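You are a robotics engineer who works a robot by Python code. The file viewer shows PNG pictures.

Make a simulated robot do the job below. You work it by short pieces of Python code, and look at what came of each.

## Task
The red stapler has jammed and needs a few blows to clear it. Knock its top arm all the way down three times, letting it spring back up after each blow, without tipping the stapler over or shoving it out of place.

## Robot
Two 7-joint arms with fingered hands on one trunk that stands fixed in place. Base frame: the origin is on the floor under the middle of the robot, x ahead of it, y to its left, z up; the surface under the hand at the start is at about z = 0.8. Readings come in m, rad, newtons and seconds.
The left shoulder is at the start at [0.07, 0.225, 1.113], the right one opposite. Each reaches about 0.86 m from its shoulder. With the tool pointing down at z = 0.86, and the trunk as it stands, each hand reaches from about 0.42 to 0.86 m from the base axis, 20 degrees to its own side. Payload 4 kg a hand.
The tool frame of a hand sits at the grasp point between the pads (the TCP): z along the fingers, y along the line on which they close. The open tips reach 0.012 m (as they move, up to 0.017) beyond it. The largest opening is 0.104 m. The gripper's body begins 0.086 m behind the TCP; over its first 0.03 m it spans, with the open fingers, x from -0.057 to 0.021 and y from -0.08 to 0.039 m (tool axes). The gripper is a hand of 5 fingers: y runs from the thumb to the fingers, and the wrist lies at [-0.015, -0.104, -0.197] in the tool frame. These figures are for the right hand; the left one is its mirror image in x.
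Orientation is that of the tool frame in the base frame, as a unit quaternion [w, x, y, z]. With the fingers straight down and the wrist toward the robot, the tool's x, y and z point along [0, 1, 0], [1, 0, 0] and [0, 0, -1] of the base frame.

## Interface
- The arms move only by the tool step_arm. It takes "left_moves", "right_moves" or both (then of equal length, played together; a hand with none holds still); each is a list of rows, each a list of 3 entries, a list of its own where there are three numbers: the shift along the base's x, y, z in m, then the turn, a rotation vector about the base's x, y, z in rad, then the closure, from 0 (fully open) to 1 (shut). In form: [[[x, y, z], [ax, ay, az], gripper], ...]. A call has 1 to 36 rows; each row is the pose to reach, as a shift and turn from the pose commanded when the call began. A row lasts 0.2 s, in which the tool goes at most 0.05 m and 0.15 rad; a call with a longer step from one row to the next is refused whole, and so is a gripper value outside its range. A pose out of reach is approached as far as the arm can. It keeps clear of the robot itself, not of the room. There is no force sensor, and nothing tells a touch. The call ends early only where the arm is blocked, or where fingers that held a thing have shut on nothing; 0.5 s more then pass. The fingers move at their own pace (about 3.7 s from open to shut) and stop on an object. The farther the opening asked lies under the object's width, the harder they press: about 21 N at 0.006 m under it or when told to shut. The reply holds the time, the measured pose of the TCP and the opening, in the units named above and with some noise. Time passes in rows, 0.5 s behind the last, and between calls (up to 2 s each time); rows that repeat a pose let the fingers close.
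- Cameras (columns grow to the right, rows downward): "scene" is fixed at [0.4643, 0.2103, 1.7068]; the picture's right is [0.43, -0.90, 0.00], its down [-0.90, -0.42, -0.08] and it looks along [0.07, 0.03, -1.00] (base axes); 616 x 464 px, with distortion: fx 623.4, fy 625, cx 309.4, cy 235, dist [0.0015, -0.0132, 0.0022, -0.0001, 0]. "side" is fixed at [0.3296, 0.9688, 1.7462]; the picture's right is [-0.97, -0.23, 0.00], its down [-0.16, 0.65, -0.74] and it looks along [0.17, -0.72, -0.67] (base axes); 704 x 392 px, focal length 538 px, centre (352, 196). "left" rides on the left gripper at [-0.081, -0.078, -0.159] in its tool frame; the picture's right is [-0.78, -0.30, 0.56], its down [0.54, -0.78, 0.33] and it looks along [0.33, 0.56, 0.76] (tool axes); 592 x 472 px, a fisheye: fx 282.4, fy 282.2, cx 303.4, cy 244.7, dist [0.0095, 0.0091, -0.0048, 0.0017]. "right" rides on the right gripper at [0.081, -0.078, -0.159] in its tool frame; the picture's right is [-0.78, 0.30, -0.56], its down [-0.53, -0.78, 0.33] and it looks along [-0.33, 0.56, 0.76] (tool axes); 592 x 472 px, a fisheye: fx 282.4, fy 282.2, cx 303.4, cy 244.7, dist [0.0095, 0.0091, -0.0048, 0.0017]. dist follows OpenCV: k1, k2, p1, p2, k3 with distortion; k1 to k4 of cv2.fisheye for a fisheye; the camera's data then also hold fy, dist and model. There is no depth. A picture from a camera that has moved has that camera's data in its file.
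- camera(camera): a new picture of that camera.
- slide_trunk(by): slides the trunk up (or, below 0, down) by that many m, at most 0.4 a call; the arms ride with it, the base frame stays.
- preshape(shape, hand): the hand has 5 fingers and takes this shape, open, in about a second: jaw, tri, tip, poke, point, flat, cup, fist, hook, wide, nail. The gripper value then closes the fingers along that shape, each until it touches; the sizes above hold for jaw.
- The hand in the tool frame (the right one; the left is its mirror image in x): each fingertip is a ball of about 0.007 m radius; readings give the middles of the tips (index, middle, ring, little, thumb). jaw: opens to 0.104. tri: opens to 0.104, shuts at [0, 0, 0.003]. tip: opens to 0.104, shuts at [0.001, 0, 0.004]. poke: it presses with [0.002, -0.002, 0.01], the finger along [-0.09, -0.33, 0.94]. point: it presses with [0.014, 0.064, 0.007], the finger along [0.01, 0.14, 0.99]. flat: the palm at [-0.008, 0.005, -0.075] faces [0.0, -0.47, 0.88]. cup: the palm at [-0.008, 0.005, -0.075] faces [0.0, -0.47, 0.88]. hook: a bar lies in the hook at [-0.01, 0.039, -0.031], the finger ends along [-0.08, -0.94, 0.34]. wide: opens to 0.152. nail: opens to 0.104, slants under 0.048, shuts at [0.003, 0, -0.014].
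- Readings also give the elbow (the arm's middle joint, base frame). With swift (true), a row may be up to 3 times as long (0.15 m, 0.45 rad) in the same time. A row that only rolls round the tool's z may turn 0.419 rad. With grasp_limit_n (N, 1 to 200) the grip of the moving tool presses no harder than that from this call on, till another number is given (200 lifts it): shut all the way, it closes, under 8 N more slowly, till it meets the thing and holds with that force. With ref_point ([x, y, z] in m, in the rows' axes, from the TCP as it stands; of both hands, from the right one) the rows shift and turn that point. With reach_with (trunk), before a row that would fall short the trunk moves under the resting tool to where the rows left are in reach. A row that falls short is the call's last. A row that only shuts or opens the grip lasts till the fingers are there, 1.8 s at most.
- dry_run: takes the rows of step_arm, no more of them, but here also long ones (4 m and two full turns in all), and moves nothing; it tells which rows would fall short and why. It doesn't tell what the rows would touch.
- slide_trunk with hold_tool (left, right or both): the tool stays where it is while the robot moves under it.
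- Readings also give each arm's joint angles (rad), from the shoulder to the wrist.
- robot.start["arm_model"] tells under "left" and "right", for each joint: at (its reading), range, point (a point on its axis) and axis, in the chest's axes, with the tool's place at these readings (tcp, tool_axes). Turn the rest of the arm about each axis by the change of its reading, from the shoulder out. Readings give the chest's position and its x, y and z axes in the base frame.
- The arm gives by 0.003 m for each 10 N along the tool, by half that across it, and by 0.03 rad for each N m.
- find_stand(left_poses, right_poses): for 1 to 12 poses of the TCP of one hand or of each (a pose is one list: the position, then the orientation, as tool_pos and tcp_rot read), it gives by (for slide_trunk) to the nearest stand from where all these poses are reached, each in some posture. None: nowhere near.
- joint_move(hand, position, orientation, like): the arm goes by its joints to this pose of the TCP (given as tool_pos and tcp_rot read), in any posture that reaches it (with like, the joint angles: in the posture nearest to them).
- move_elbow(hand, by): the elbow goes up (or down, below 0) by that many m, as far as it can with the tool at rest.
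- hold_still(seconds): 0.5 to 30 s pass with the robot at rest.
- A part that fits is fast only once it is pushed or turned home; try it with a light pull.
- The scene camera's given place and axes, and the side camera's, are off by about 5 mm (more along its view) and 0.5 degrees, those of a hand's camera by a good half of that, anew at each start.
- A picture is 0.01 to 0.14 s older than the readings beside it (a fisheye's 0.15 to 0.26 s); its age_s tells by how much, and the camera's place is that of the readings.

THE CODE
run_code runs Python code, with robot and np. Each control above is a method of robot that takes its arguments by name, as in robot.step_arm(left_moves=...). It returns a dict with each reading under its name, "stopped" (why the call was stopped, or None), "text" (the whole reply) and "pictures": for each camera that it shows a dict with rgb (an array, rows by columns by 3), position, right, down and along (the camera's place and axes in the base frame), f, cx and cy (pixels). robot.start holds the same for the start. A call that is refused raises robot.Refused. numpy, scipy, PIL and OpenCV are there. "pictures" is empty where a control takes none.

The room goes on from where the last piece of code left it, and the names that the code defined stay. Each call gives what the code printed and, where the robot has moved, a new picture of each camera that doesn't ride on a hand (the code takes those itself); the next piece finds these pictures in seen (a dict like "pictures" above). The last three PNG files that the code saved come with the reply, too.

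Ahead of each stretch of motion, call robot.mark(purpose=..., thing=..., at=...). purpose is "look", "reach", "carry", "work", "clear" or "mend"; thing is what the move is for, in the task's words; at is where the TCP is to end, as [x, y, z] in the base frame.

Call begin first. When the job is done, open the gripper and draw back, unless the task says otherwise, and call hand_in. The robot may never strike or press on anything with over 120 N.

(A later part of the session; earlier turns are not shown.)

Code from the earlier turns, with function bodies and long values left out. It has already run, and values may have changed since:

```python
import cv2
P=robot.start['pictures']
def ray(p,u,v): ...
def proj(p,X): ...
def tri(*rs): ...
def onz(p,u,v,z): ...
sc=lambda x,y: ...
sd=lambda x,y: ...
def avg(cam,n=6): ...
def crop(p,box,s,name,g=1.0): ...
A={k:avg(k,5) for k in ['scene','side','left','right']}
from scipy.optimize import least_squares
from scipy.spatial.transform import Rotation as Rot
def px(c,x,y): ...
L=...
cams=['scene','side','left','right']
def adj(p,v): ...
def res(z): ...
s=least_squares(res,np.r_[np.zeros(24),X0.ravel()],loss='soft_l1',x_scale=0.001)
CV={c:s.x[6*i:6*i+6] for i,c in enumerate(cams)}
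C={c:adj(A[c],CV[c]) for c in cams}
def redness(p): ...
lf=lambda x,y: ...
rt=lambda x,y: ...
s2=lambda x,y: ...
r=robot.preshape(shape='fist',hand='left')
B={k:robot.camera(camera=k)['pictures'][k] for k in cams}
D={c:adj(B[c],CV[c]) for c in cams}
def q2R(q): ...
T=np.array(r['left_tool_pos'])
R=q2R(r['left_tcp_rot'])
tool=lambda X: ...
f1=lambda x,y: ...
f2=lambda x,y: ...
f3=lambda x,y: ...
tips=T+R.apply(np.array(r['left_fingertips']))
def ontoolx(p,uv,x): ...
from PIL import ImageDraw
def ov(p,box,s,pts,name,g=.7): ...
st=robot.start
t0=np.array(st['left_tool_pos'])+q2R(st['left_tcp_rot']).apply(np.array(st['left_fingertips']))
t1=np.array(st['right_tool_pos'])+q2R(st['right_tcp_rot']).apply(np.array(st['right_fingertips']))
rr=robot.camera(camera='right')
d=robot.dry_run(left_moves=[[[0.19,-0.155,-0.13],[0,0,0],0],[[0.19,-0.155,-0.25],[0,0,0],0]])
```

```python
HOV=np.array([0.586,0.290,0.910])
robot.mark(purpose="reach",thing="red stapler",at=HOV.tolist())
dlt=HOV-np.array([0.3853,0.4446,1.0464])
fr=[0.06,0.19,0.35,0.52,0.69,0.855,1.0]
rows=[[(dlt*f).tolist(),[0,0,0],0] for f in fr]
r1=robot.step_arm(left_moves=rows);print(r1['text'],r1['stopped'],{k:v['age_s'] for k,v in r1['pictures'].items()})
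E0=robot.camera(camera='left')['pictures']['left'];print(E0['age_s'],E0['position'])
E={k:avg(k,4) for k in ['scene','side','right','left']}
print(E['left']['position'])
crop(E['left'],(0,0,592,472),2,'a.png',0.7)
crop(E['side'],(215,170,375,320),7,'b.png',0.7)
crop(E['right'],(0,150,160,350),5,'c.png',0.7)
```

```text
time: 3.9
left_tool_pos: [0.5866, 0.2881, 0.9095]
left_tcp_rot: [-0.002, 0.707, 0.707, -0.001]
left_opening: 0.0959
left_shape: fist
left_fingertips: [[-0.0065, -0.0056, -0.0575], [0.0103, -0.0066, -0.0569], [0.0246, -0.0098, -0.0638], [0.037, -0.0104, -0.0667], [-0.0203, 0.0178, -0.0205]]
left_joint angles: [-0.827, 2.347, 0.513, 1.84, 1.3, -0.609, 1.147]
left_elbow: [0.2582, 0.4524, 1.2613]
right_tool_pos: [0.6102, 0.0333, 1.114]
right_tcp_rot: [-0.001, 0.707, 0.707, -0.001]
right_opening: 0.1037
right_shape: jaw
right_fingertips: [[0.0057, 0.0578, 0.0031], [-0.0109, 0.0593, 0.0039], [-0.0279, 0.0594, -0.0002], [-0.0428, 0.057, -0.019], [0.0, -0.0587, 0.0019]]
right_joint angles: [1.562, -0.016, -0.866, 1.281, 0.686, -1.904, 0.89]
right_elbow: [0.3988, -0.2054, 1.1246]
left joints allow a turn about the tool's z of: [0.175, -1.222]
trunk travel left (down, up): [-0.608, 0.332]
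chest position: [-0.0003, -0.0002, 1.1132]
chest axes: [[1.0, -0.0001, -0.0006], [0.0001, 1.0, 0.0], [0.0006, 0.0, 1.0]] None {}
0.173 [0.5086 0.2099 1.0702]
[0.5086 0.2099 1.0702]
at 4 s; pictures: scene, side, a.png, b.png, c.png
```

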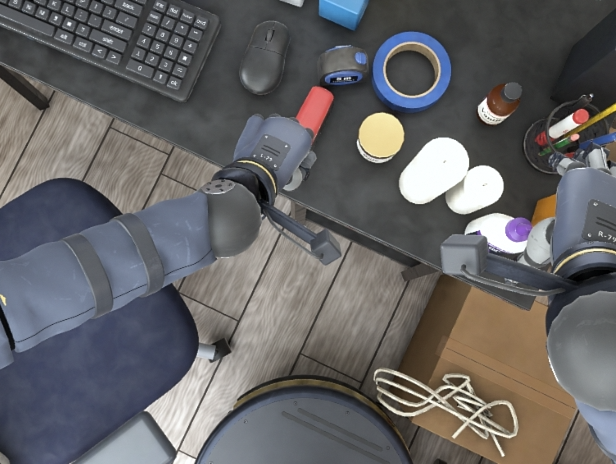

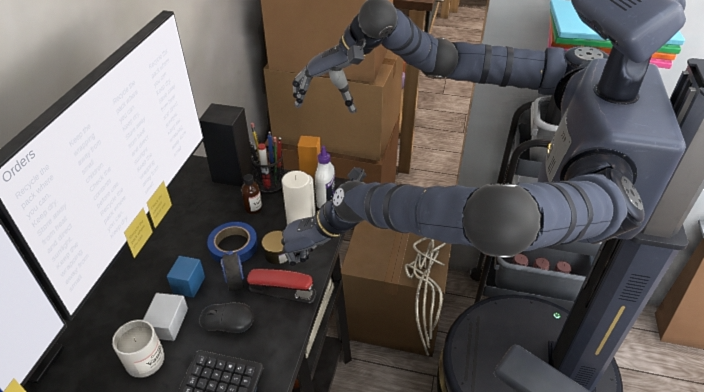

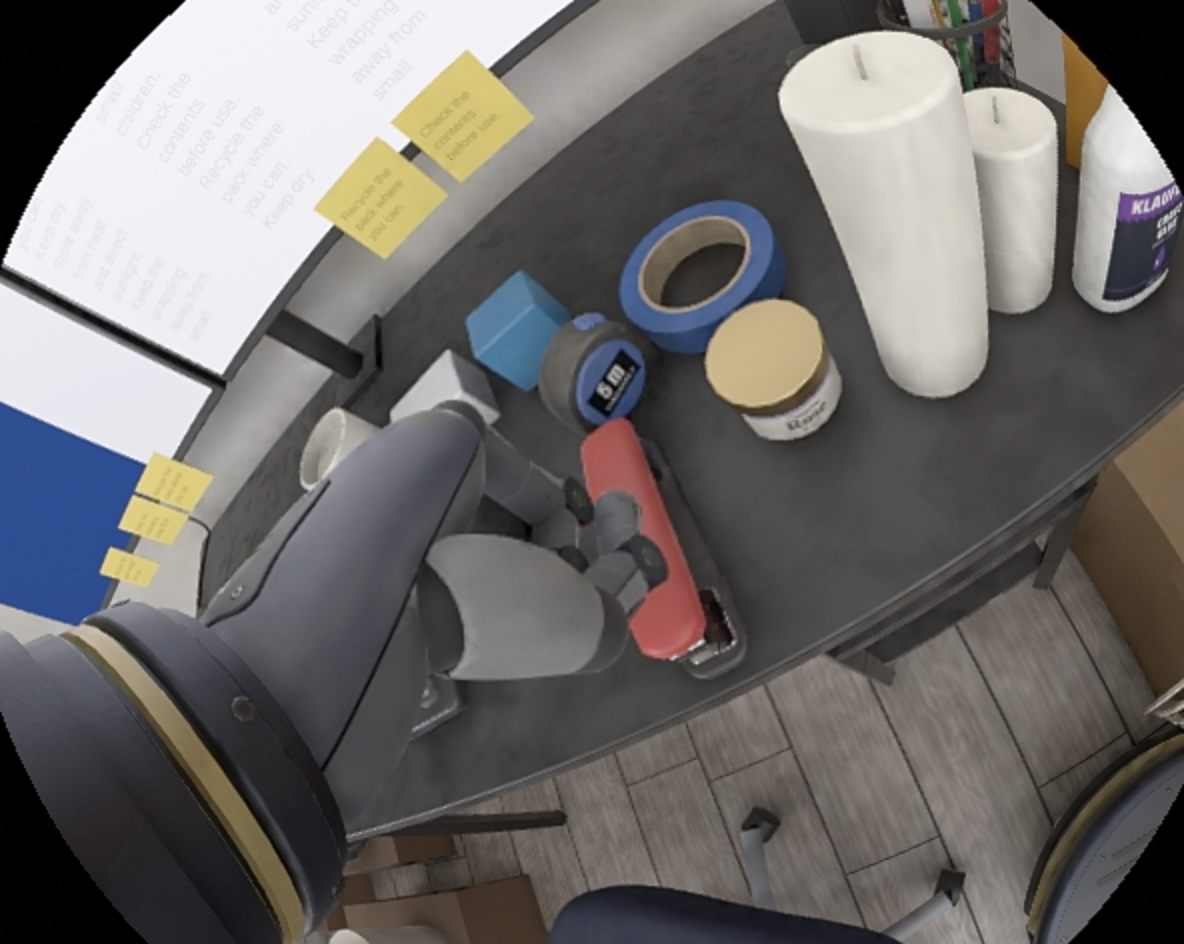

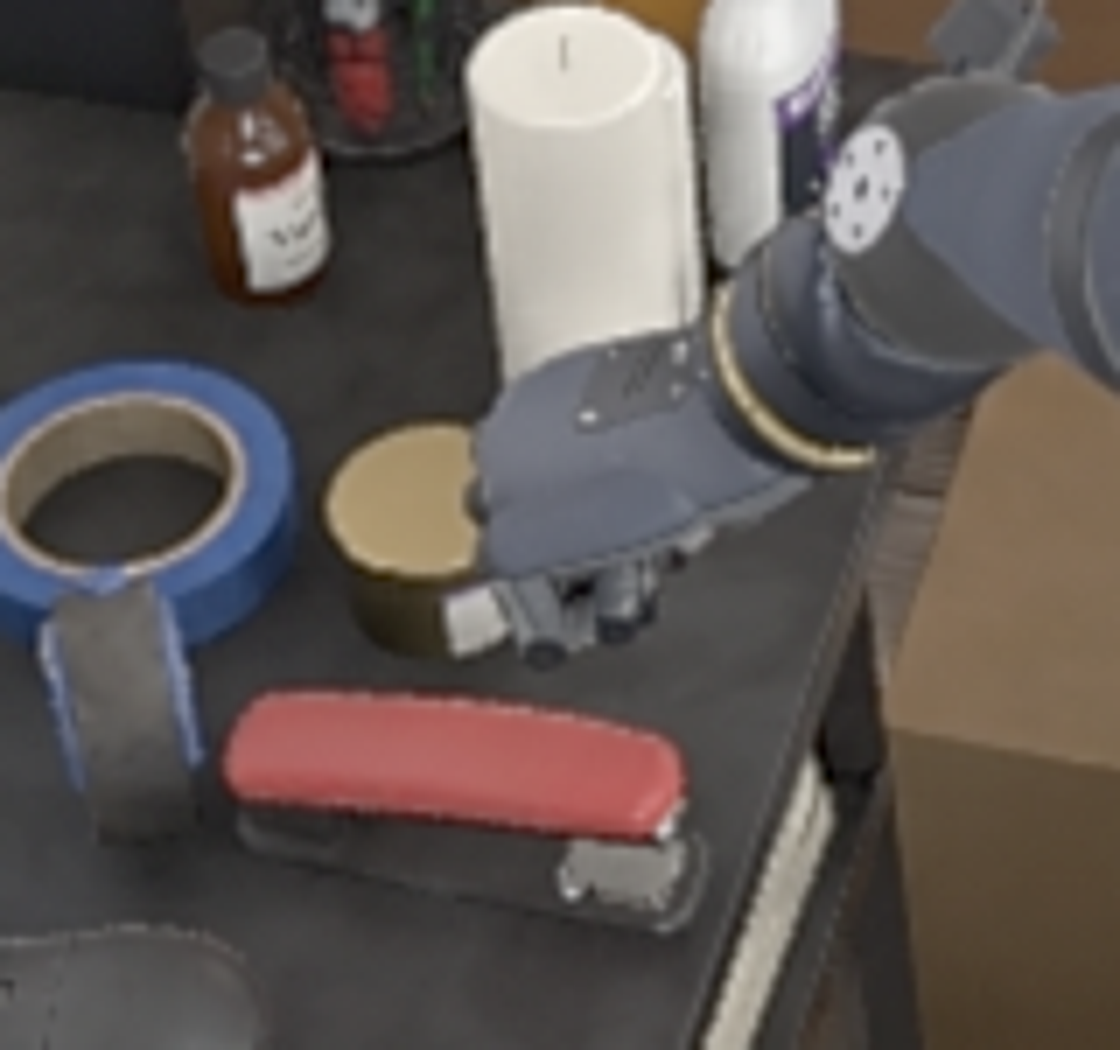

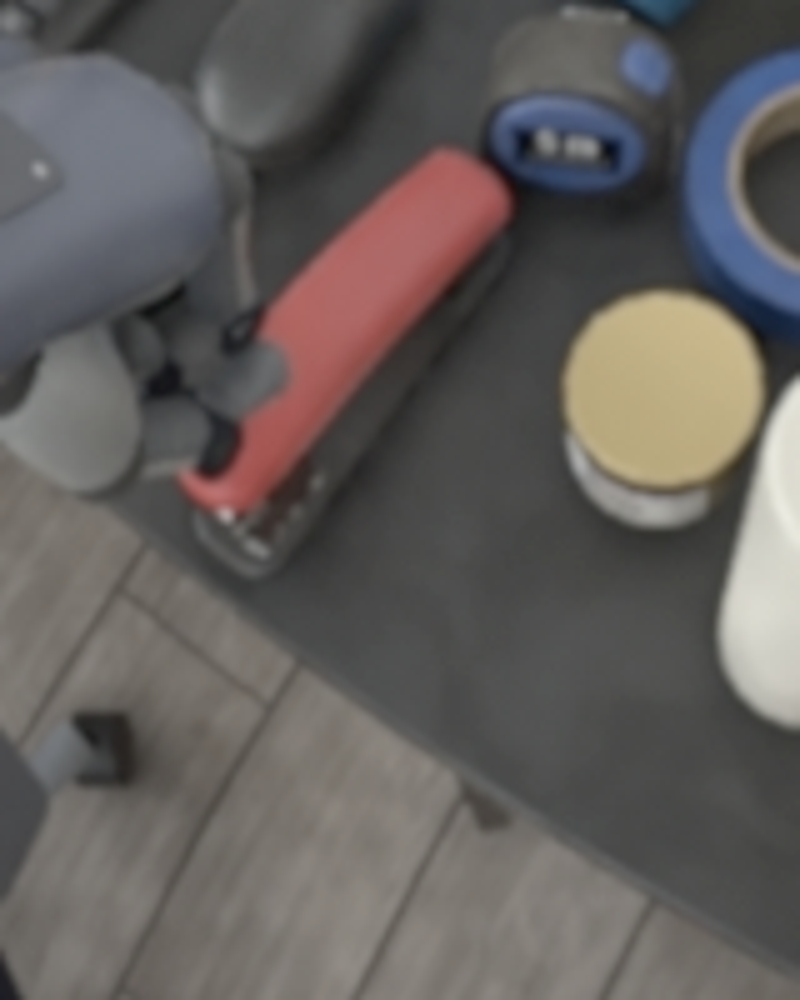

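```python
crop(E['left'],(220,190,390,350),7,'a.png',0.6)
crop(E['left'],(305,280,385,350),14,'b.png',0.6)
crop(E['left'],(140,10,530,230),4,'c.png',0.7)
```

```text
at 4 s; pictures: a.png, b.png, c.png
```

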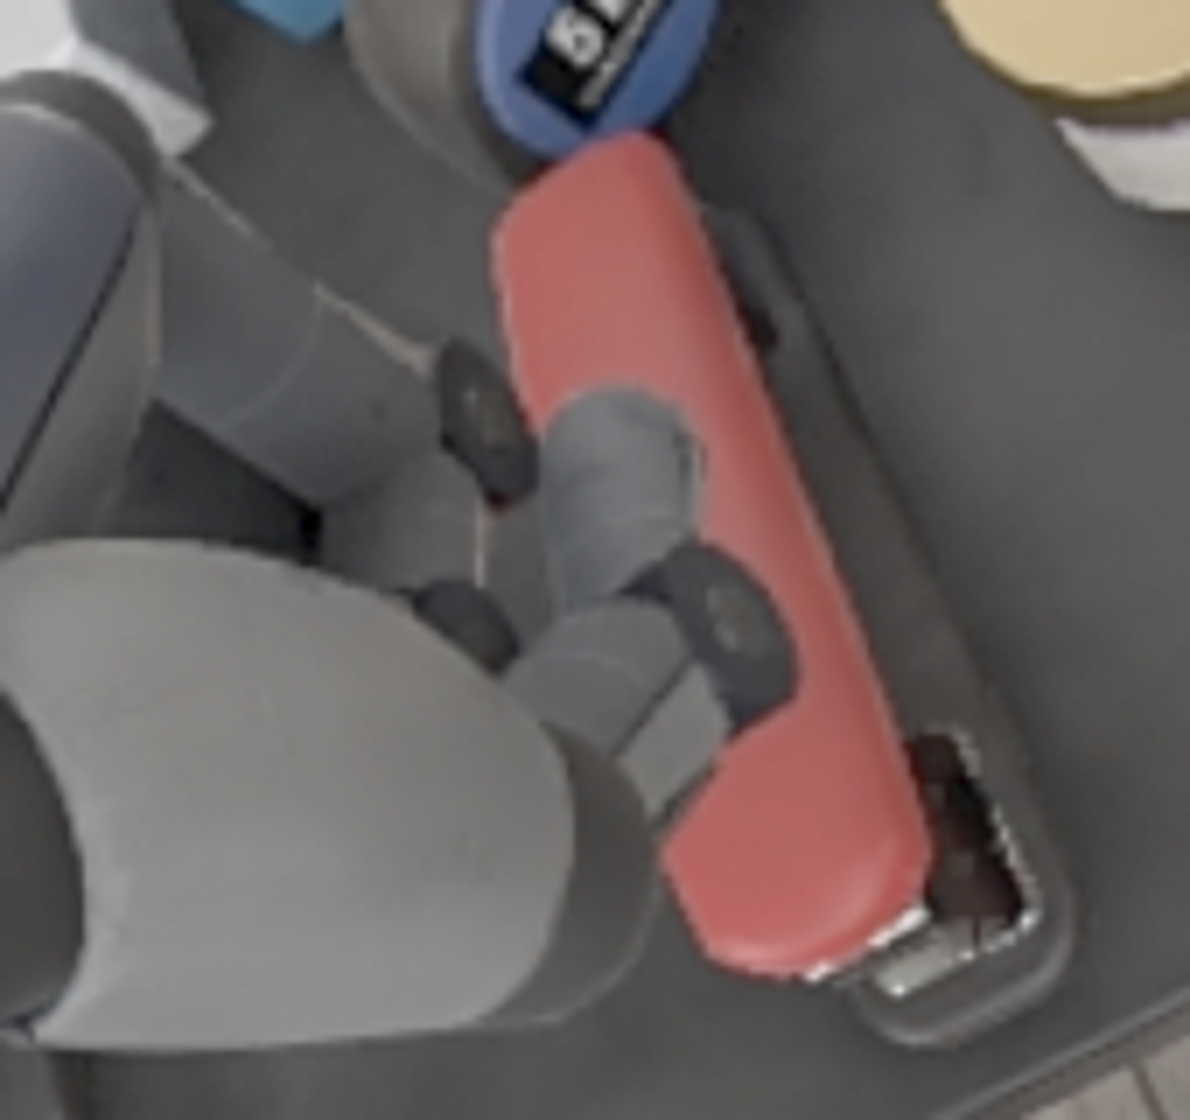

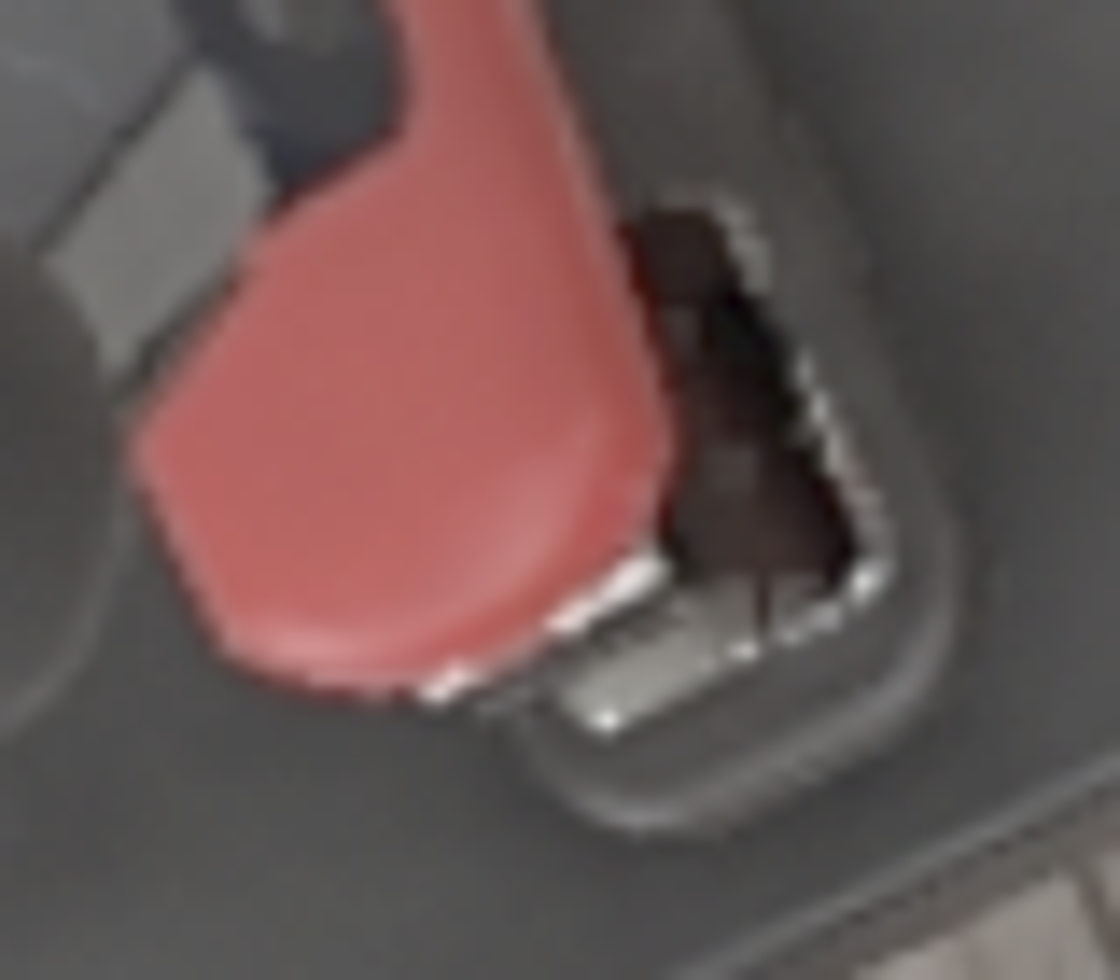

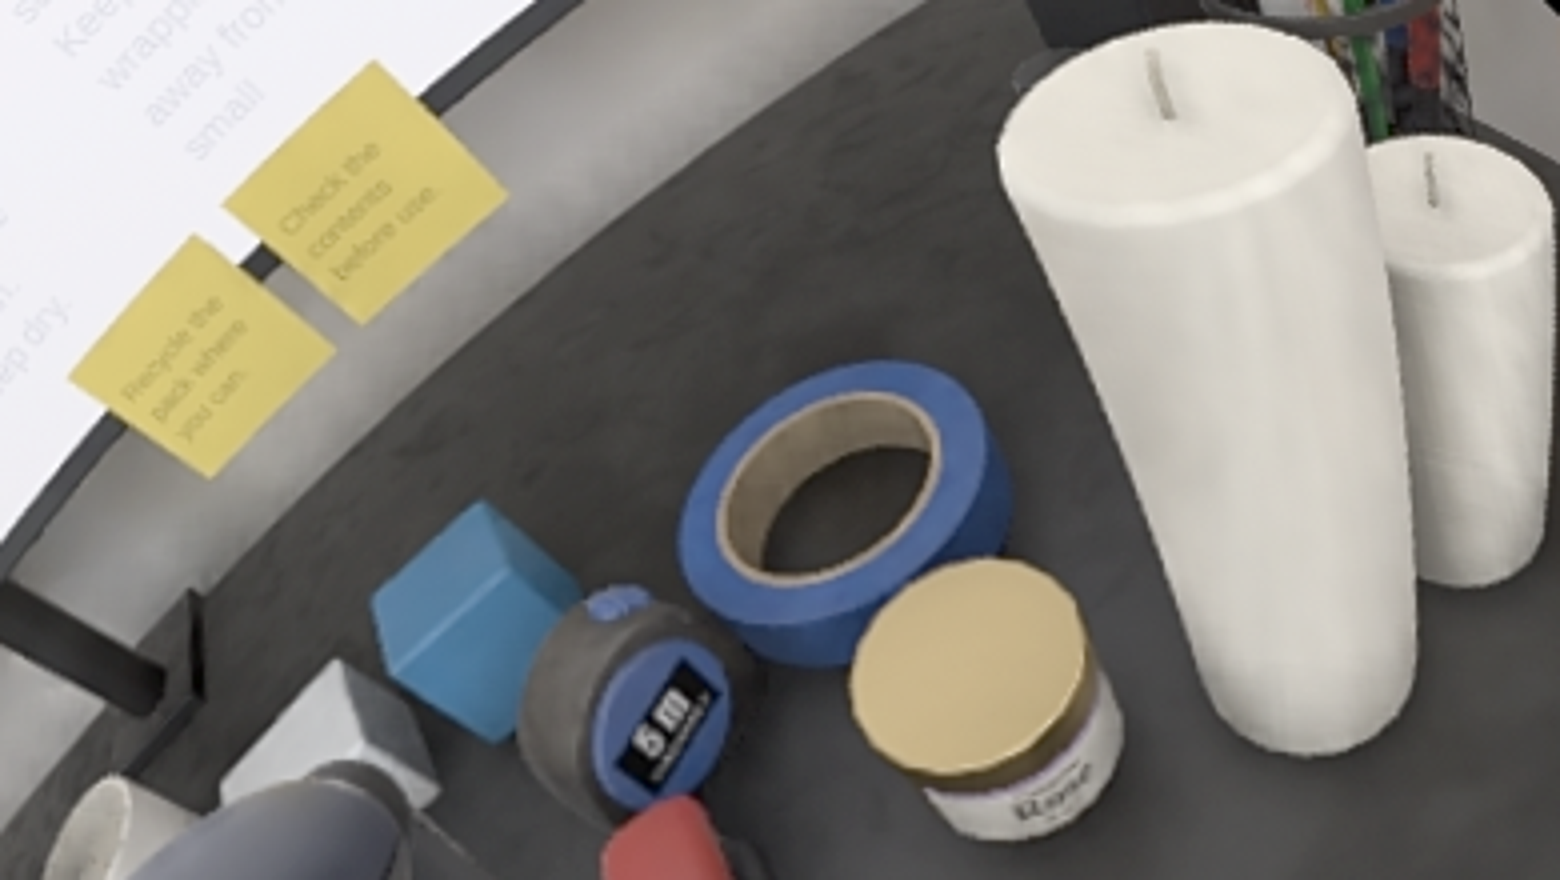

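```python
crop(E['right'],(0,170,80,270),11,'d.png',0.6)
crop(E['side'],(270,225,330,310),12,'e.png',0.6)
crop(E['scene'],(225,100,335,200),9,'f.png',0.6)
d=robot.dry_run(left_moves=[[[-0.005,0,-0.04],[0,0,0],0],[[-0.01,0,-0.08],[0,0,0],0],[[-0.015,0,-0.125],[0,0,0],0]]);print(d['text'])
```

```text
every row is in reach
left fingertips at the last pose, as now bent (base frame): [[0.565, 0.284, 0.843], [0.563, 0.3, 0.842], [0.56, 0.315, 0.848], [0.56, 0.327, 0.852], [0.588, 0.27, 0.805]]
at 4 s; pictures: scene, side, d.png, e.png, f.png
```

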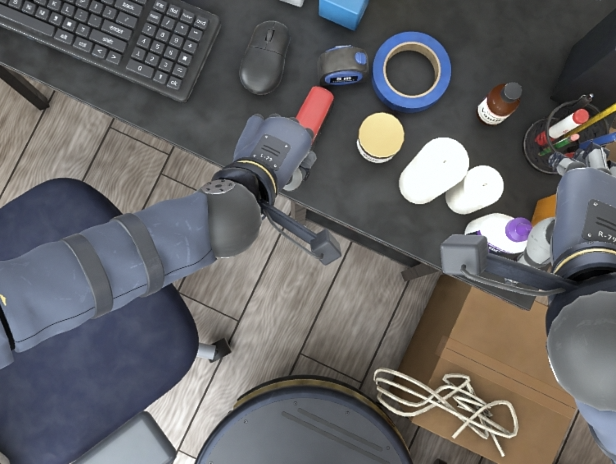

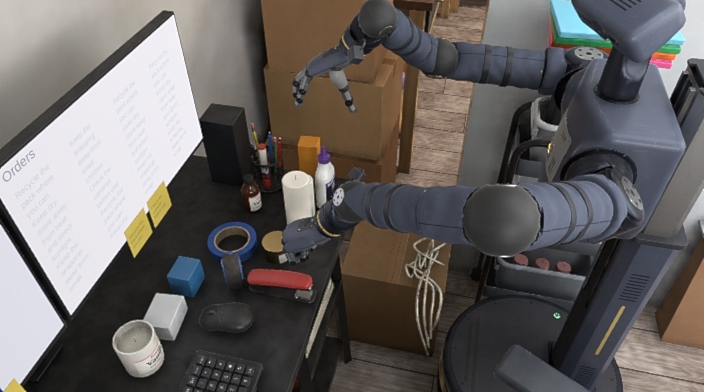

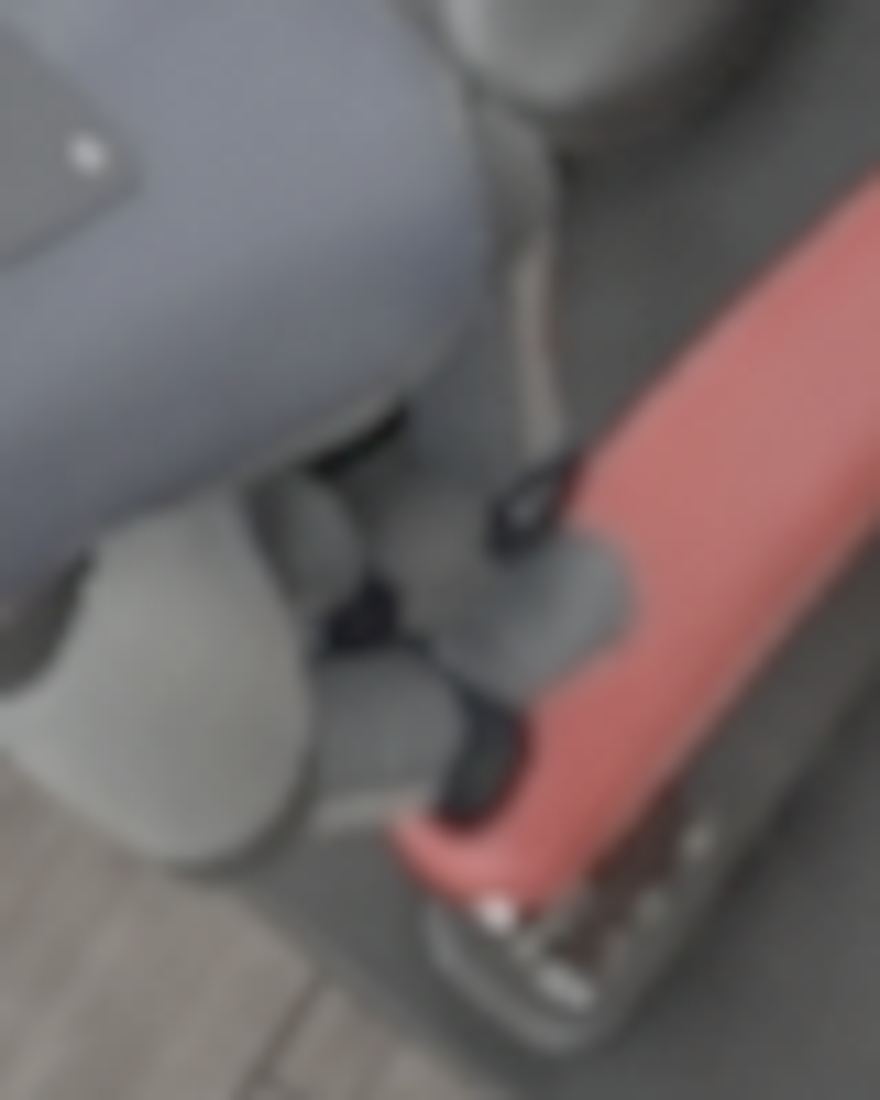

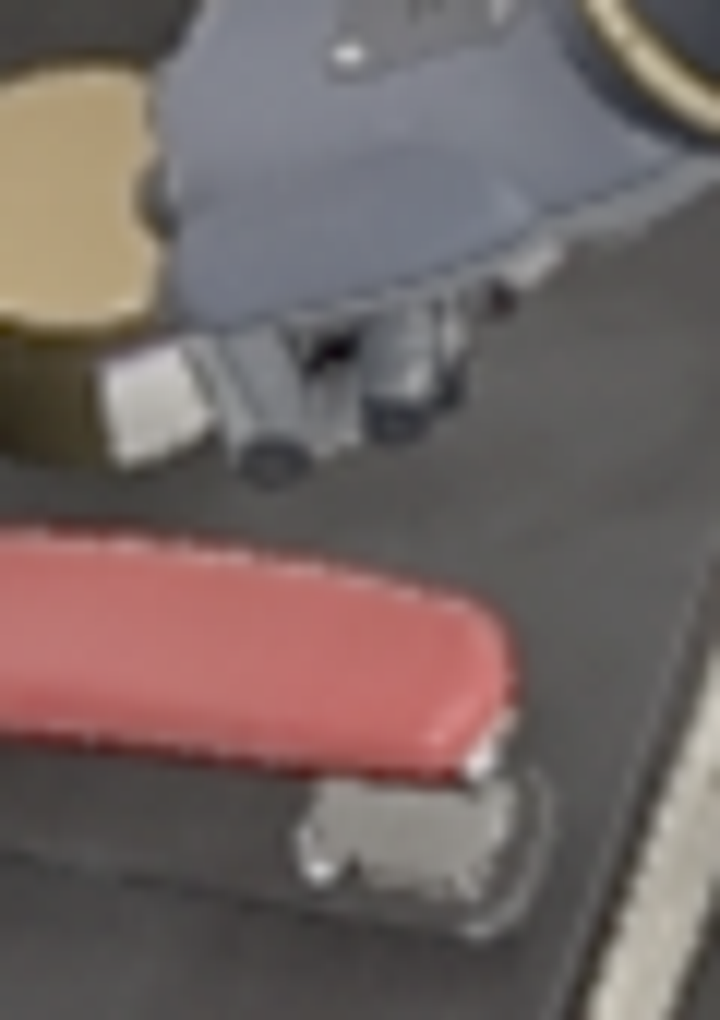

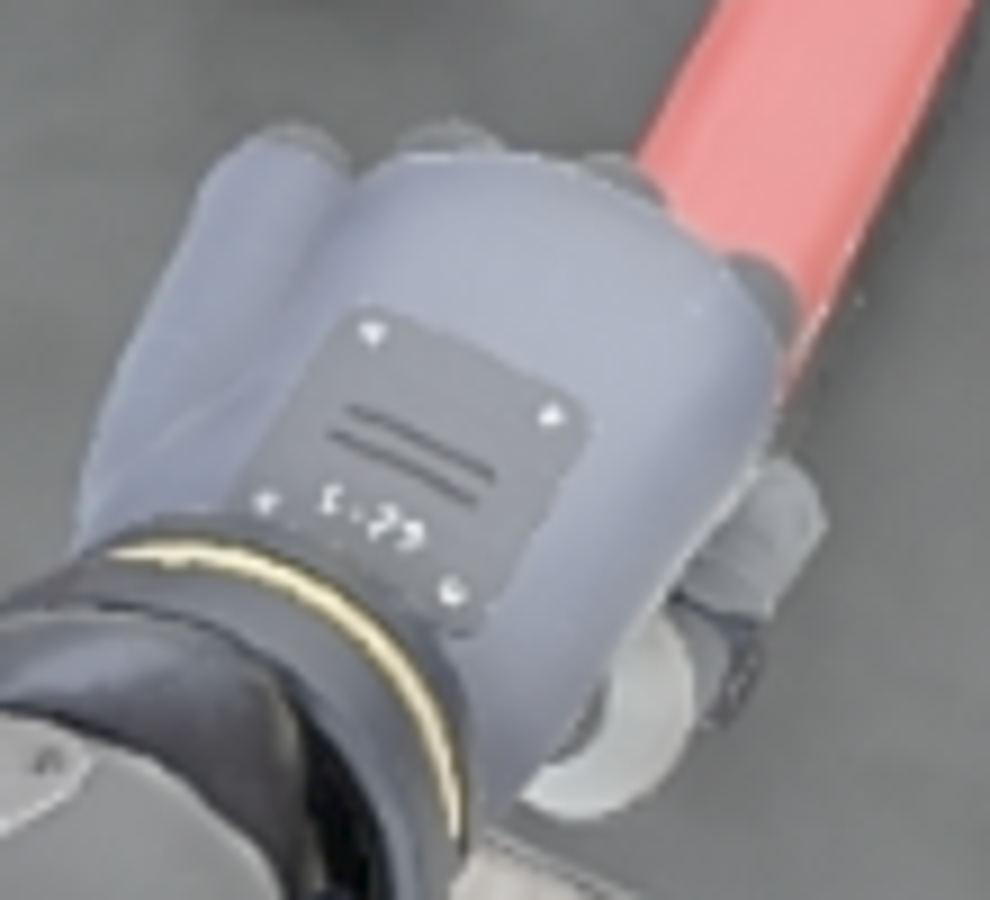

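```python
def mk(a,b,s): return lambda x,y:np.array([a+(x+.5)/s-.5,b+(y+.5)/s-.5])
la=mk(220,190,7);lb=mk(305,280,14);lc=mk(140,10,4);rd_=mk(0,170,11);se=mk(270,225,12);sf=mk(225,100,9)
s0a=mk(0,190,9);s0b=mk(360,255,14)
T0,R0=T,R
T1=np.array(r1['left_tool_pos']);R1=q2R(r1['left_tcp_rot'])
obs=[] # name, view, uv, handpose
for n in L:
    for c in L[n]: obs.append((n,c,px(c,*L[n][c]),None))
for n,uv in dict(lid=(970,664),tape=(832,485),wick1=(1170,119),wick2=(1434,208),bluebotL=(495,746),bluetopL=(391,621),bluetopR=(504,568),bluebackL=(370,601),bluebackR=(483,499),whitebotR=(441,789),n1a=(67,378),n1b=(194,233),n1c=(337,350),n1d=(211,481),n2a=(222,205),n2b=(374,58),n2c=(510,195),n2d=(362,327),**{'5m':(662,726)}).items():
    if n!='bluetopL': obs.append((n,'left2',lc(*uv),None))
obs+=[('anvFL','left',lf(580,770),None),('anvFL','side',s2(890,590),None),('anvFL','left2',lb(605,720),None),
('anvFR','left',lf(695,695),None),('anvFR','right',rt(322,897),None),('anvFR','left2',lb(868,580),None),
('metR','left',lf(625,603),None),('metR','right',rt(258,828),None),('metR','left2',lb(645,568),None),
('metL','left',lf(550,658),None),('metL','side',s2(900,462),None),('metL','left2',lb(435,693),None),
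('metbotL','left',lf(572,690),None),('metbotL','left2',lb(485,712),None),
('metbotR','left',lf(645,635),None),('metbotR','left2',lb(680,595),None),
('scrI','scene',s0a(146,518),0),('scrI','scene',sf(551,414),1),('scrI','right2',rd_(87,154),1),('scrI','left2',np.array([118,296.]),1),
('scrL','side',s0b(511,133),0),('scrL','side',se(349,54),1),('scrL','scene',sf(372,330),1),
('scrL2','side',s0b(785,63),0),('scrL2','side',se(500,10),1),('scrL2','scene',sf(265,501),1),
('iPIP','left2',la(483,420),1),('iPIP','right2',rd_(532,505),1),
('iDIP','left2',la(465,632),1),('iDIP','right2',rd_(360,622),1),
('tIP','left2',la(730,620),1),('tIP','right2',rd_(487,770),1),('tIP','scene',sf(740,680),1),
('tTip','left2',la(620,460),1),('tTip','right2',rd_(575,595),1),('tTip','scene',sf(775,510),1)]
nm=list(dict.fromkeys(o[0] for o in obs))
base={'scene':A['scene'],'side':A['side'],'left':A['left'],'right':A['right'],'left2':E['left'],'right2':E['right']}
def views(z):
    W={c:adj(base[c],z[6*i:6*i+6]) for i,c in enumerate(cams)}
    W['left2']=adj(base['left2'],z[12:18]+z[24:30]);W['right2']=adj(base['right2'],z[18:24]+z[30:36]);return W
hp=[(T0,R0),(T1,R1)]
z0=np.r_[s.x[:24],np.zeros(12)];W=views(z0)
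def rr_(o):
    a,b=ray(W[o[1]],*o[2])
    if o[3] is None: return a,b
    t,q=hp[o[3]];return q.inv().apply(a-t),q.inv().apply(b)
X0=np.array([tri(*[rr_(o) for o in obs if o[0]==n])[0] for n in nm])
def res2(z):
    W=views(z);X=z[36:].reshape(-1,3);out=[]
    for c in W:
        oo=[o for o in obs if o[1]==c]
        pts=np.array([X[nm.index(o[0])] if o[3] is None else hp[o[3]][0]+hp[o[3]][1].apply(X[nm.index(o[0])])+(z[24:27] if o[3]==1 else 0) for o in oo])
        out+=list(((proj(W[c],pts)-np.array([o[2] for o in oo]))/.4).ravel())
    for i in range(6):
        k=[1,1,.55,.55,.2,.15][i];out+=list(z[6*i:6*i+3]/(.004*k))+list(z[6*i+3:6*i+6]/(.006*max(k,.4)))
    return np.array(out)
s2_=least_squares(res2,np.r_[z0,X0.ravel()],loss='soft_l1',x_scale=.001)
print(s2_.x[:36].reshape(6,6),np.std(s2_.fun));W=views(s2_.x)
sg=np.sqrt(np.diag(np.linalg.inv(s2_.jac.T@s2_.jac)))[36:].reshape(-1,3)
for n,x,g in zip(nm,s2_.x[36:].reshape(-1,3),sg):
    if not n.startswith('n'):print(n,x,g)
T=T1+s2_.x[24:27];R=R1
for x in (.044,.047,.05): print('little PIP/DIP',ontoolx(W['side'],se(273,462),x),ontoolx(W['side'],se(397,420),x))
```

```text
[[-0.0113  0.0216  0.0064 -0.0323 -0.0019  0.0018]
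 [-0.0104 -0.0016  0.0011  0.0095 -0.0041  0.0023]
 [ 0.0008 -0.0001 -0.0007  0.0009  0.0012 -0.0033]
 [ 0.002  -0.0007 -0.0007 -0.0053  0.0014 -0.0041]
 [-0.0001  0.0009 -0.0004 -0.0003  0.0071 -0.0038]
 [ 0.0001 -0.0003  0.0002 -0.004  -0.0002 -0.0008]] 4.96518975573756
lid [0.6893 0.2016 0.8379] [0.0024 0.0022 0.0026]
tape [0.8024 0.2007 0.815 ] [0.0028 0.0024 0.0029]
wick1 [0.6582 0.1226 0.9628] [0.0024 0.0022 0.0023]
wick2 [0.6705 0.0548 0.8995] [0.0025 0.0024 0.0026]
cap [0.8045 0.0684 0.8971] [0.0032 0.0028 0.0032]
glue [ 0.6296 -0.002   0.9695] [0.0024 0.0025 0.0026]
bluebotR [0.8278 0.3037 0.7937] [0.0028 0.0024 0.0032]
bluebotL [0.8255 0.3616 0.795 ] [0.0028 0.0023 0.0029]
bluetopR [0.8264 0.3043 0.8546] [0.0027 0.0023 0.0027]
bluetopL [0.8254 0.3606 0.8539] [0.0028 0.0023 0.0028]
bluebackL [0.875  0.3626 0.8527] [0.0029 0.0023 0.0028]
bluebackR [0.8764 0.3033 0.8519] [0.0029 0.0024 0.0027]
whitebotR [0.825  0.3908 0.7959] [0.0027 0.0023 0.0029]
whitebotL [0.8171 0.4699 0.7958] [0.0028 0.0023 0.003 ]
corner [ 0.5631 -0.1021  0.7864] [0.0036 0.0065 0.006 ]
5m [0.7399 0.2838 0.8344] [0.0026 0.0022 0.0028]
anvFL [0.5786 0.3146 0.8045] [0.0023 0.0021 0.0025]
anvFR [0.5777 0.2914 0.8061] [0.0023 0.0021 0.0027]
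metR [0.5775 0.2953 0.8371] [0.0023 0.0021 0.0025]
metL [0.5765 0.3114 0.8384] [0.0023 0.0021 0.0024]
metbotL [0.5757 0.3116 0.8309] [0.0023 0.0021 0.0026]
metbotR [0.5768 0.2961 0.83  ] [0.0023 0.0021 0.0026]
scrI [ 0.011  -0.0117 -0.1256] [0.0051 0.0029 0.0031]
scrL [ 0.0341 -0.0068 -0.1181] [0.0025 0.0024 0.0029]
scrL2 [ 0.0345 -0.0339 -0.1354] [0.0026 0.0024 0.0029]
iPIP [-0.0138  0.0158 -0.0343] [0.002  0.0024 0.0027]
iDIP [-0.0111 -0.0068 -0.0439] [0.0021 0.0024 0.0029]
tIP [-0.0241 -0.0083 -0.025 ] [0.002  0.0024 0.0032]
tTip [-0.0176  0.0145 -0.019 ] [0.0019 0.0023 0.0026]
little PIP/DIP [ 0.044   0.0115 -0.0286] [ 0.044  -0.0108 -0.045 ]
little PIP/DIP [ 0.047   0.0102 -0.0324] [ 0.047  -0.012  -0.0487]
little PIP/DIP [ 0.05    0.0089 -0.0362] [ 0.05   -0.0133 -0.0524]
at 4 s; pictures: none, as the robot has not moved
```

```python
def report(z):
    W=views(z);X=z[36:].reshape(-1,3)
    for o in obs:
        p=X[nm.index(o[0])]
        if o[3] is not None:p=hp[o[3]][0]+hp[o[3]][1].apply(p)+(z[24:27] if o[3]==1 else 0)
        e=proj(W[o[1]],p)[0]-o[2]
        if np.linalg.norm(e)>1:print('  out',o[0],o[1],o[3],e)
report(s2_.x)
obs=[o for o in obs if not(o[0]=='scrI' and o[1]=='left2') and not (o[0] in('tape','lid') and o[1]=='left2')]
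W=views(z0);X0=np.array([tri(*[rr_(o) for o in obs if o[0]==n])[0] for n in nm])
s2_=least_squares(res2,np.r_[z0,X0.ravel()],loss='soft_l1',x_scale=.001)
print(s2_.x[:36].reshape(6,6),np.std(s2_.fun));W=views(s2_.x);report(s2_.x)
for n,x in zip(nm,s2_.x[36:].reshape(-1,3)):
    if not n.startswith('n'):print(n,x)
T=T1+s2_.x[24:27];R=R1
for x in (.044,.047,.05): print('little PIP/DIP',ontoolx(W['side'],se(273,462),x),ontoolx(W['side'],se(397,420),x))
```

```text
out wick2 scene None [-1.0067 -1.3271]
  out cap right None [ 1.856  -0.0692]
  out bluebotL right None [-0.1929 -1.1638]
  out scrI scene 1 [-3.1446  2.1992]
  out scrI right2 1 [-13.4632  -2.7916]
  out scrI left2 1 [  0.6236 -30.3218]
  out scrL2 side 1 [ 1.5843 -0.1821]
  out tIP scene 1 [ 2.9534 -1.3708]
  out tTip scene 1 [1.8836 0.0817]
[[ 0.0003  0.0001 -0.0068 -0.0052  0.0063  0.0007]
 [-0.0008 -0.0007  0.0007  0.0067  0.002  -0.0028]
 [-0.0006  0.0004  0.0021 -0.001  -0.0002 -0.0017]
 [ 0.0007 -0.0003 -0.0007 -0.0023 -0.0019 -0.0015]
 [ 0.0006  0.0006 -0.0001  0.0006  0.0071 -0.0018]
 [ 0.0004 -0.0004 -0.     -0.0042 -0.002  -0.0016]] 0.6551335933556031
lid [0.6878 0.2033 0.8437]
tape [0.7978 0.2033 0.8227]
wick1 [0.6571 0.1237 0.9669]
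wick2 [0.6678 0.0582 0.9059]
cap [0.7979 0.0734 0.905 ]
glue [0.6276 0.0014 0.9749]
bluebotR [0.8241 0.3047 0.8   ]
bluebotL [0.8227 0.3618 0.8002]
bluetopR [0.8232 0.3045 0.8597]
bluetopL [0.8226 0.3611 0.8589]
bluebackL [0.8719 0.3631 0.8577]
bluebackR [0.873  0.3041 0.8571]
whitebotR [0.8224 0.3908 0.801 ]
whitebotL [0.8144 0.4698 0.8012]
corner [ 0.5592 -0.095   0.7966]
5m [0.7387 0.2844 0.8386]
anvFL [0.5778 0.3145 0.8082]
anvFR [0.5771 0.2917 0.8094]
metR [0.5768 0.2955 0.8405]
metL [0.5757 0.3115 0.842 ]
metbotL [0.5749 0.3118 0.8341]
metbotR [0.5761 0.2963 0.8332]
scrI [ 0.0052 -0.004  -0.1163]
scrL [ 0.0299 -0.0032 -0.1151]
scrL2 [ 0.0299 -0.0298 -0.132 ]
iPIP [-0.0124  0.0153 -0.036 ]
iDIP [-0.0097 -0.0075 -0.0453]
tIP [-0.0226 -0.0085 -0.0257]
tTip [-0.0162  0.0144 -0.02  ]
little PIP/DIP [ 0.044   0.0112 -0.0311] [ 0.044  -0.0109 -0.0474]
little PIP/DIP [ 0.047   0.0099 -0.0349] [ 0.047  -0.0121 -0.0511]
little PIP/DIP [ 0.05    0.0086 -0.0387] [ 0.05   -0.0132 -0.0548]
at 4 s; pictures: none, as the robot has not moved
```

```python
F=robot.camera(camera='left')['pictures']['left'];print(F['position'],F['age_s'],F['along'],E0['along'])
g=lambda p:cv2.cvtColor(p['rgb'],cv2.COLOR_RGB2GRAY)
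pts=np.float32([lb(868,580),lc(1170,119),lc(510,195),lc(662,726),la(483,420)]).reshape(-1,1,2)
for p in (E0,E['left']):
    print((cv2.calcOpticalFlowPyrLK(g(p),g(F),pts,None)[0]-pts).reshape(-1,2).round(2).tolist())
def sim(zs,taus,z0=.91,zc=.836,zb=.816):
    dt=.001;t=np.arange(0,.2*len(zs)+.6,dt);y=np.interp(t,np.arange(len(zs)+1)*.2,[z0]+zs)
    for tau in taus:
        if tau<0: n=int(-tau/dt);y=np.convolve(np.r_[[z0]*(n-1),y],np.ones(n)/n,'valid');continue
        o=y.copy()
        for i in range(1,len(y)):o[i]=o[i-1]+(y[i]-o[i-1])*dt/tau
        y=o
    v=-np.gradient(y,dt);i=np.argmax(y<zc);j=np.argmax(y<zb)
    return 'vtouch %.2f vstop %.2f over %.1f contact %.2f'%(v[i],v[j],(zb-y.min())*1e3,(y<zc).sum()*dt)
for zs in ([.798,.798,.91],[.806,.795,.91],[.81,.795,.91],[.808,.798,.798,.91]):
    print(zs)
    for taus in ([.03],[.05],[.1],[.05,.05],[.075,.075],[-.1,.05],[-.2,.05]):print('  ',taus,sim(zs,taus))
```

```text
[0.5086 0.2099 1.0702] 0.173 [ 0.5524  0.3346 -0.7635] [ 0.5524  0.3346 -0.7635]
[[0.019999999552965164, -0.029999999329447746], [-0.28999999165534973, -0.6700000166893005], [1.059999942779541, 0.1899999976158142], [0.009999999776482582, 0.009999999776482582], [-0.029999999329447746, 0.25]]
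[[0.009999999776482582, -0.019999999552965164], [-0.14000000059604645, -0.30000001192092896], [0.5400000214576721, 0.07999999821186066], [0.009999999776482582, 0.009999999776482582], [-0.029999999329447746, 0.12999999523162842]]
[0.798, 0.798, 0.91]
   [0.03] vtouch 0.56 vstop 0.56 over 18.0 contact 0.33
   [0.05] vtouch 0.55 vstop 0.36 over 17.5 contact 0.33
   [0.1] vtouch 0.38 vstop 0.18 over 11.9 contact 0.32
   [0.05, 0.05] vtouch 0.46 vstop 0.26 over 15.7 contact 0.33
   [0.075, 0.075] vtouch 0.33 vstop 0.18 over 9.5 contact 0.31
   [-0.1, 0.05] vtouch 0.50 vstop 0.33 over 16.8 contact 0.33
   [-0.2, 0.05] vtouch 0.41 vstop 0.28 over 14.7 contact 0.32
[0.806, 0.795, 0.91]
   [0.03] vtouch 0.52 vstop 0.36 over 19.4 contact 0.33
   [0.05] vtouch 0.51 vstop 0.25 over 18.0 contact 0.32
   [0.1] vtouch 0.32 vstop 0.17 over 11.2 contact 0.30
   [0.05, 0.05] vtouch 0.40 vstop 0.21 over 14.9 contact 0.32
   [0.075, 0.075] vtouch 0.30 vstop 0.18 over 8.2 contact 0.29
   [-0.1, 0.05] vtouch 0.44 vstop 0.25 over 16.1 contact 0.32
   [-0.2, 0.05] vtouch 0.37 vstop 0.24 over 12.7 contact 0.31
[0.81, 0.795, 0.91]
   [0.03] vtouch 0.50 vstop 0.26 over 18.9 contact 0.32
   [0.05] vtouch 0.49 vstop 0.21 over 17.2 contact 0.32
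   [0.1] vtouch 0.30 vstop 0.16 over 9.9 contact 0.29
   [0.05, 0.05] vtouch 0.37 vstop 0.19 over 13.7 contact 0.31
   [0.075, 0.075] vtouch 0.28 vstop 0.17 over 6.8 contact 0.28
   [-0.1, 0.05] vtouch 0.41 vstop 0.21 over 14.9 contact 0.32
   [-0.2, 0.05] vtouch 0.35 vstop 0.22 over 11.1 contact 0.30
[0.808, 0.798, 0.798, 0.91]
   [0.03] vtouch 0.51 vstop 0.30 over 18.0 contact 0.52
   [0.05] vtouch 0.50 vstop 0.21 over 18.0 contact 0.52
   [0.1] vtouch 0.30 vstop 0.15 over 16.7 contact 0.50
   [0.05, 0.05] vtouch 0.38 vstop 0.19 over 17.7 contact 0.51
   [0.075, 0.075] vtouch 0.28 vstop 0.16 over 16.1 contact 0.49
   [-0.1, 0.05] vtouch 0.42 vstop 0.22 over 17.9 contact 0.52
   [-0.2, 0.05] vtouch 0.36 vstop 0.22 over 17.5 contact 0.50
at 4 s; pictures: none, as the robot has not moved
```

```python
row=lambda p,o:[(np.array(p)-np.array(o)).tolist(),[0,0,0],0]
B1=np.array([0.575,0.291,0.808]);B2=np.array([0.574,0.291,0.799])
robot.mark(purpose="work",thing="red stapler's top arm",at=B2.tolist())
ra=robot.step_arm(left_moves=[row(B1,HOV),row(B2,HOV)],swift=True)
S1=robot.camera(camera='side')['pictures']['side']
o=B2 if not ra['stopped'] else np.array(ra['left_tool_pos'])
rb=robot.step_arm(left_moves=[row(HOV,o)],swift=True)
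print(ra['text'],ra['stopped']);print(rb['text'],rb['stopped'])
S2=robot.camera(camera='side')['pictures']['side'];L2=robot.camera(camera='left')['pictures']['left']
crop(S1,(235,240,335,320),12,'a.png',0.6);crop(S2,(235,240,335,320),12,'b.png',0.6);crop(L2,(220,190,390,350),7,'c.png',0.6)
```

```text
time: 4.8
left_tool_pos: [0.5781, 0.2878, 0.8165]
left_tcp_rot: [0.01, 0.708, 0.706, 0.016]
left_opening: 0.0959
left_shape: fist
left_fingertips: [[-0.0065, -0.0056, -0.0575], [0.0092, -0.0076, -0.0582], [0.0246, -0.0098, -0.0638], [0.037, -0.0104, -0.0667], [-0.0203, 0.0178, -0.0205]]
left_joint angles: [-1.087, 2.335, 0.534, 1.843, 0.791, -0.565, 1.559]
left_elbow: [0.2863, 0.4546, 1.2089]
right_tool_pos: [0.6071, 0.0324, 1.116]
right_tcp_rot: [0.001, 0.707, 0.707, 0.001]
right_opening: 0.1037
right_shape: jaw
right_fingertips: [[0.0057, 0.0578, 0.0031], [-0.0109, 0.0593, 0.0039], [-0.0279, 0.0594, -0.0002], [-0.0428, 0.057, -0.019], [0.0, -0.0587, 0.0019]]
right_joint angles: [1.559, -0.016, -0.867, 1.286, 0.684, -1.902, 0.892]
right_elbow: [0.3977, -0.2027, 1.1237]
left joints allow a turn about the tool's z of: [1.222, -0.698]
trunk travel left (down, up): [-0.608, 0.332]
chest position: [-0.0037, -0.0015, 1.1137]
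chest axes: [[1.0, 0.0001, 0.0031], [-0.0002, 1.0, 0.0017], [-0.0031, -0.0017, 1.0]] None
time: 6.2
left_tool_pos: [0.5869, 0.2936, 0.9139]
left_tcp_rot: [0.0, 0.707, 0.707, 0.001]
left_opening: 0.0959
left_shape: fist
left_fingertips: [[-0.0065, -0.0056, -0.0575], [0.0102, -0.0073, -0.0576], [0.0246, -0.0098, -0.0638], [0.037, -0.0104, -0.0667], [-0.0203, 0.0178, -0.0205]]
left_joint angles: [-0.808, 2.346, 0.496, 1.841, 1.312, -0.6, 1.134]
left_elbow: [0.2515, 0.4535, 1.2651]
right_tool_pos: [0.6099, 0.0355, 1.1148]
right_tcp_rot: [-0.001, 0.707, 0.707, -0.001]
right_opening: 0.1037
right_shape: jaw
right_fingertips: [[0.0057, 0.0578, 0.0031], [-0.0109, 0.0593, 0.0039], [-0.0279, 0.0594, -0.0002], [-0.0428, 0.057, -0.019], [0.0, -0.0587, 0.0019]]
right_joint angles: [1.562, -0.016, -0.866, 1.281, 0.686, -1.904, 0.89]
right_elbow: [0.3983, -0.2032, 1.1238]
left joints allow a turn about the tool's z of: [0.175, -1.222]
trunk travel left (down, up): [-0.608, 0.332]
chest position: [0.0008, 0.0009, 1.1135]
chest axes: [[1.0, 0.0, -0.0006], [0.0, 1.0, -0.0003], [0.0006, 0.0003, 1.0]] None
at 6 s; pictures: scene, side, a.png, b.png, c.png
```

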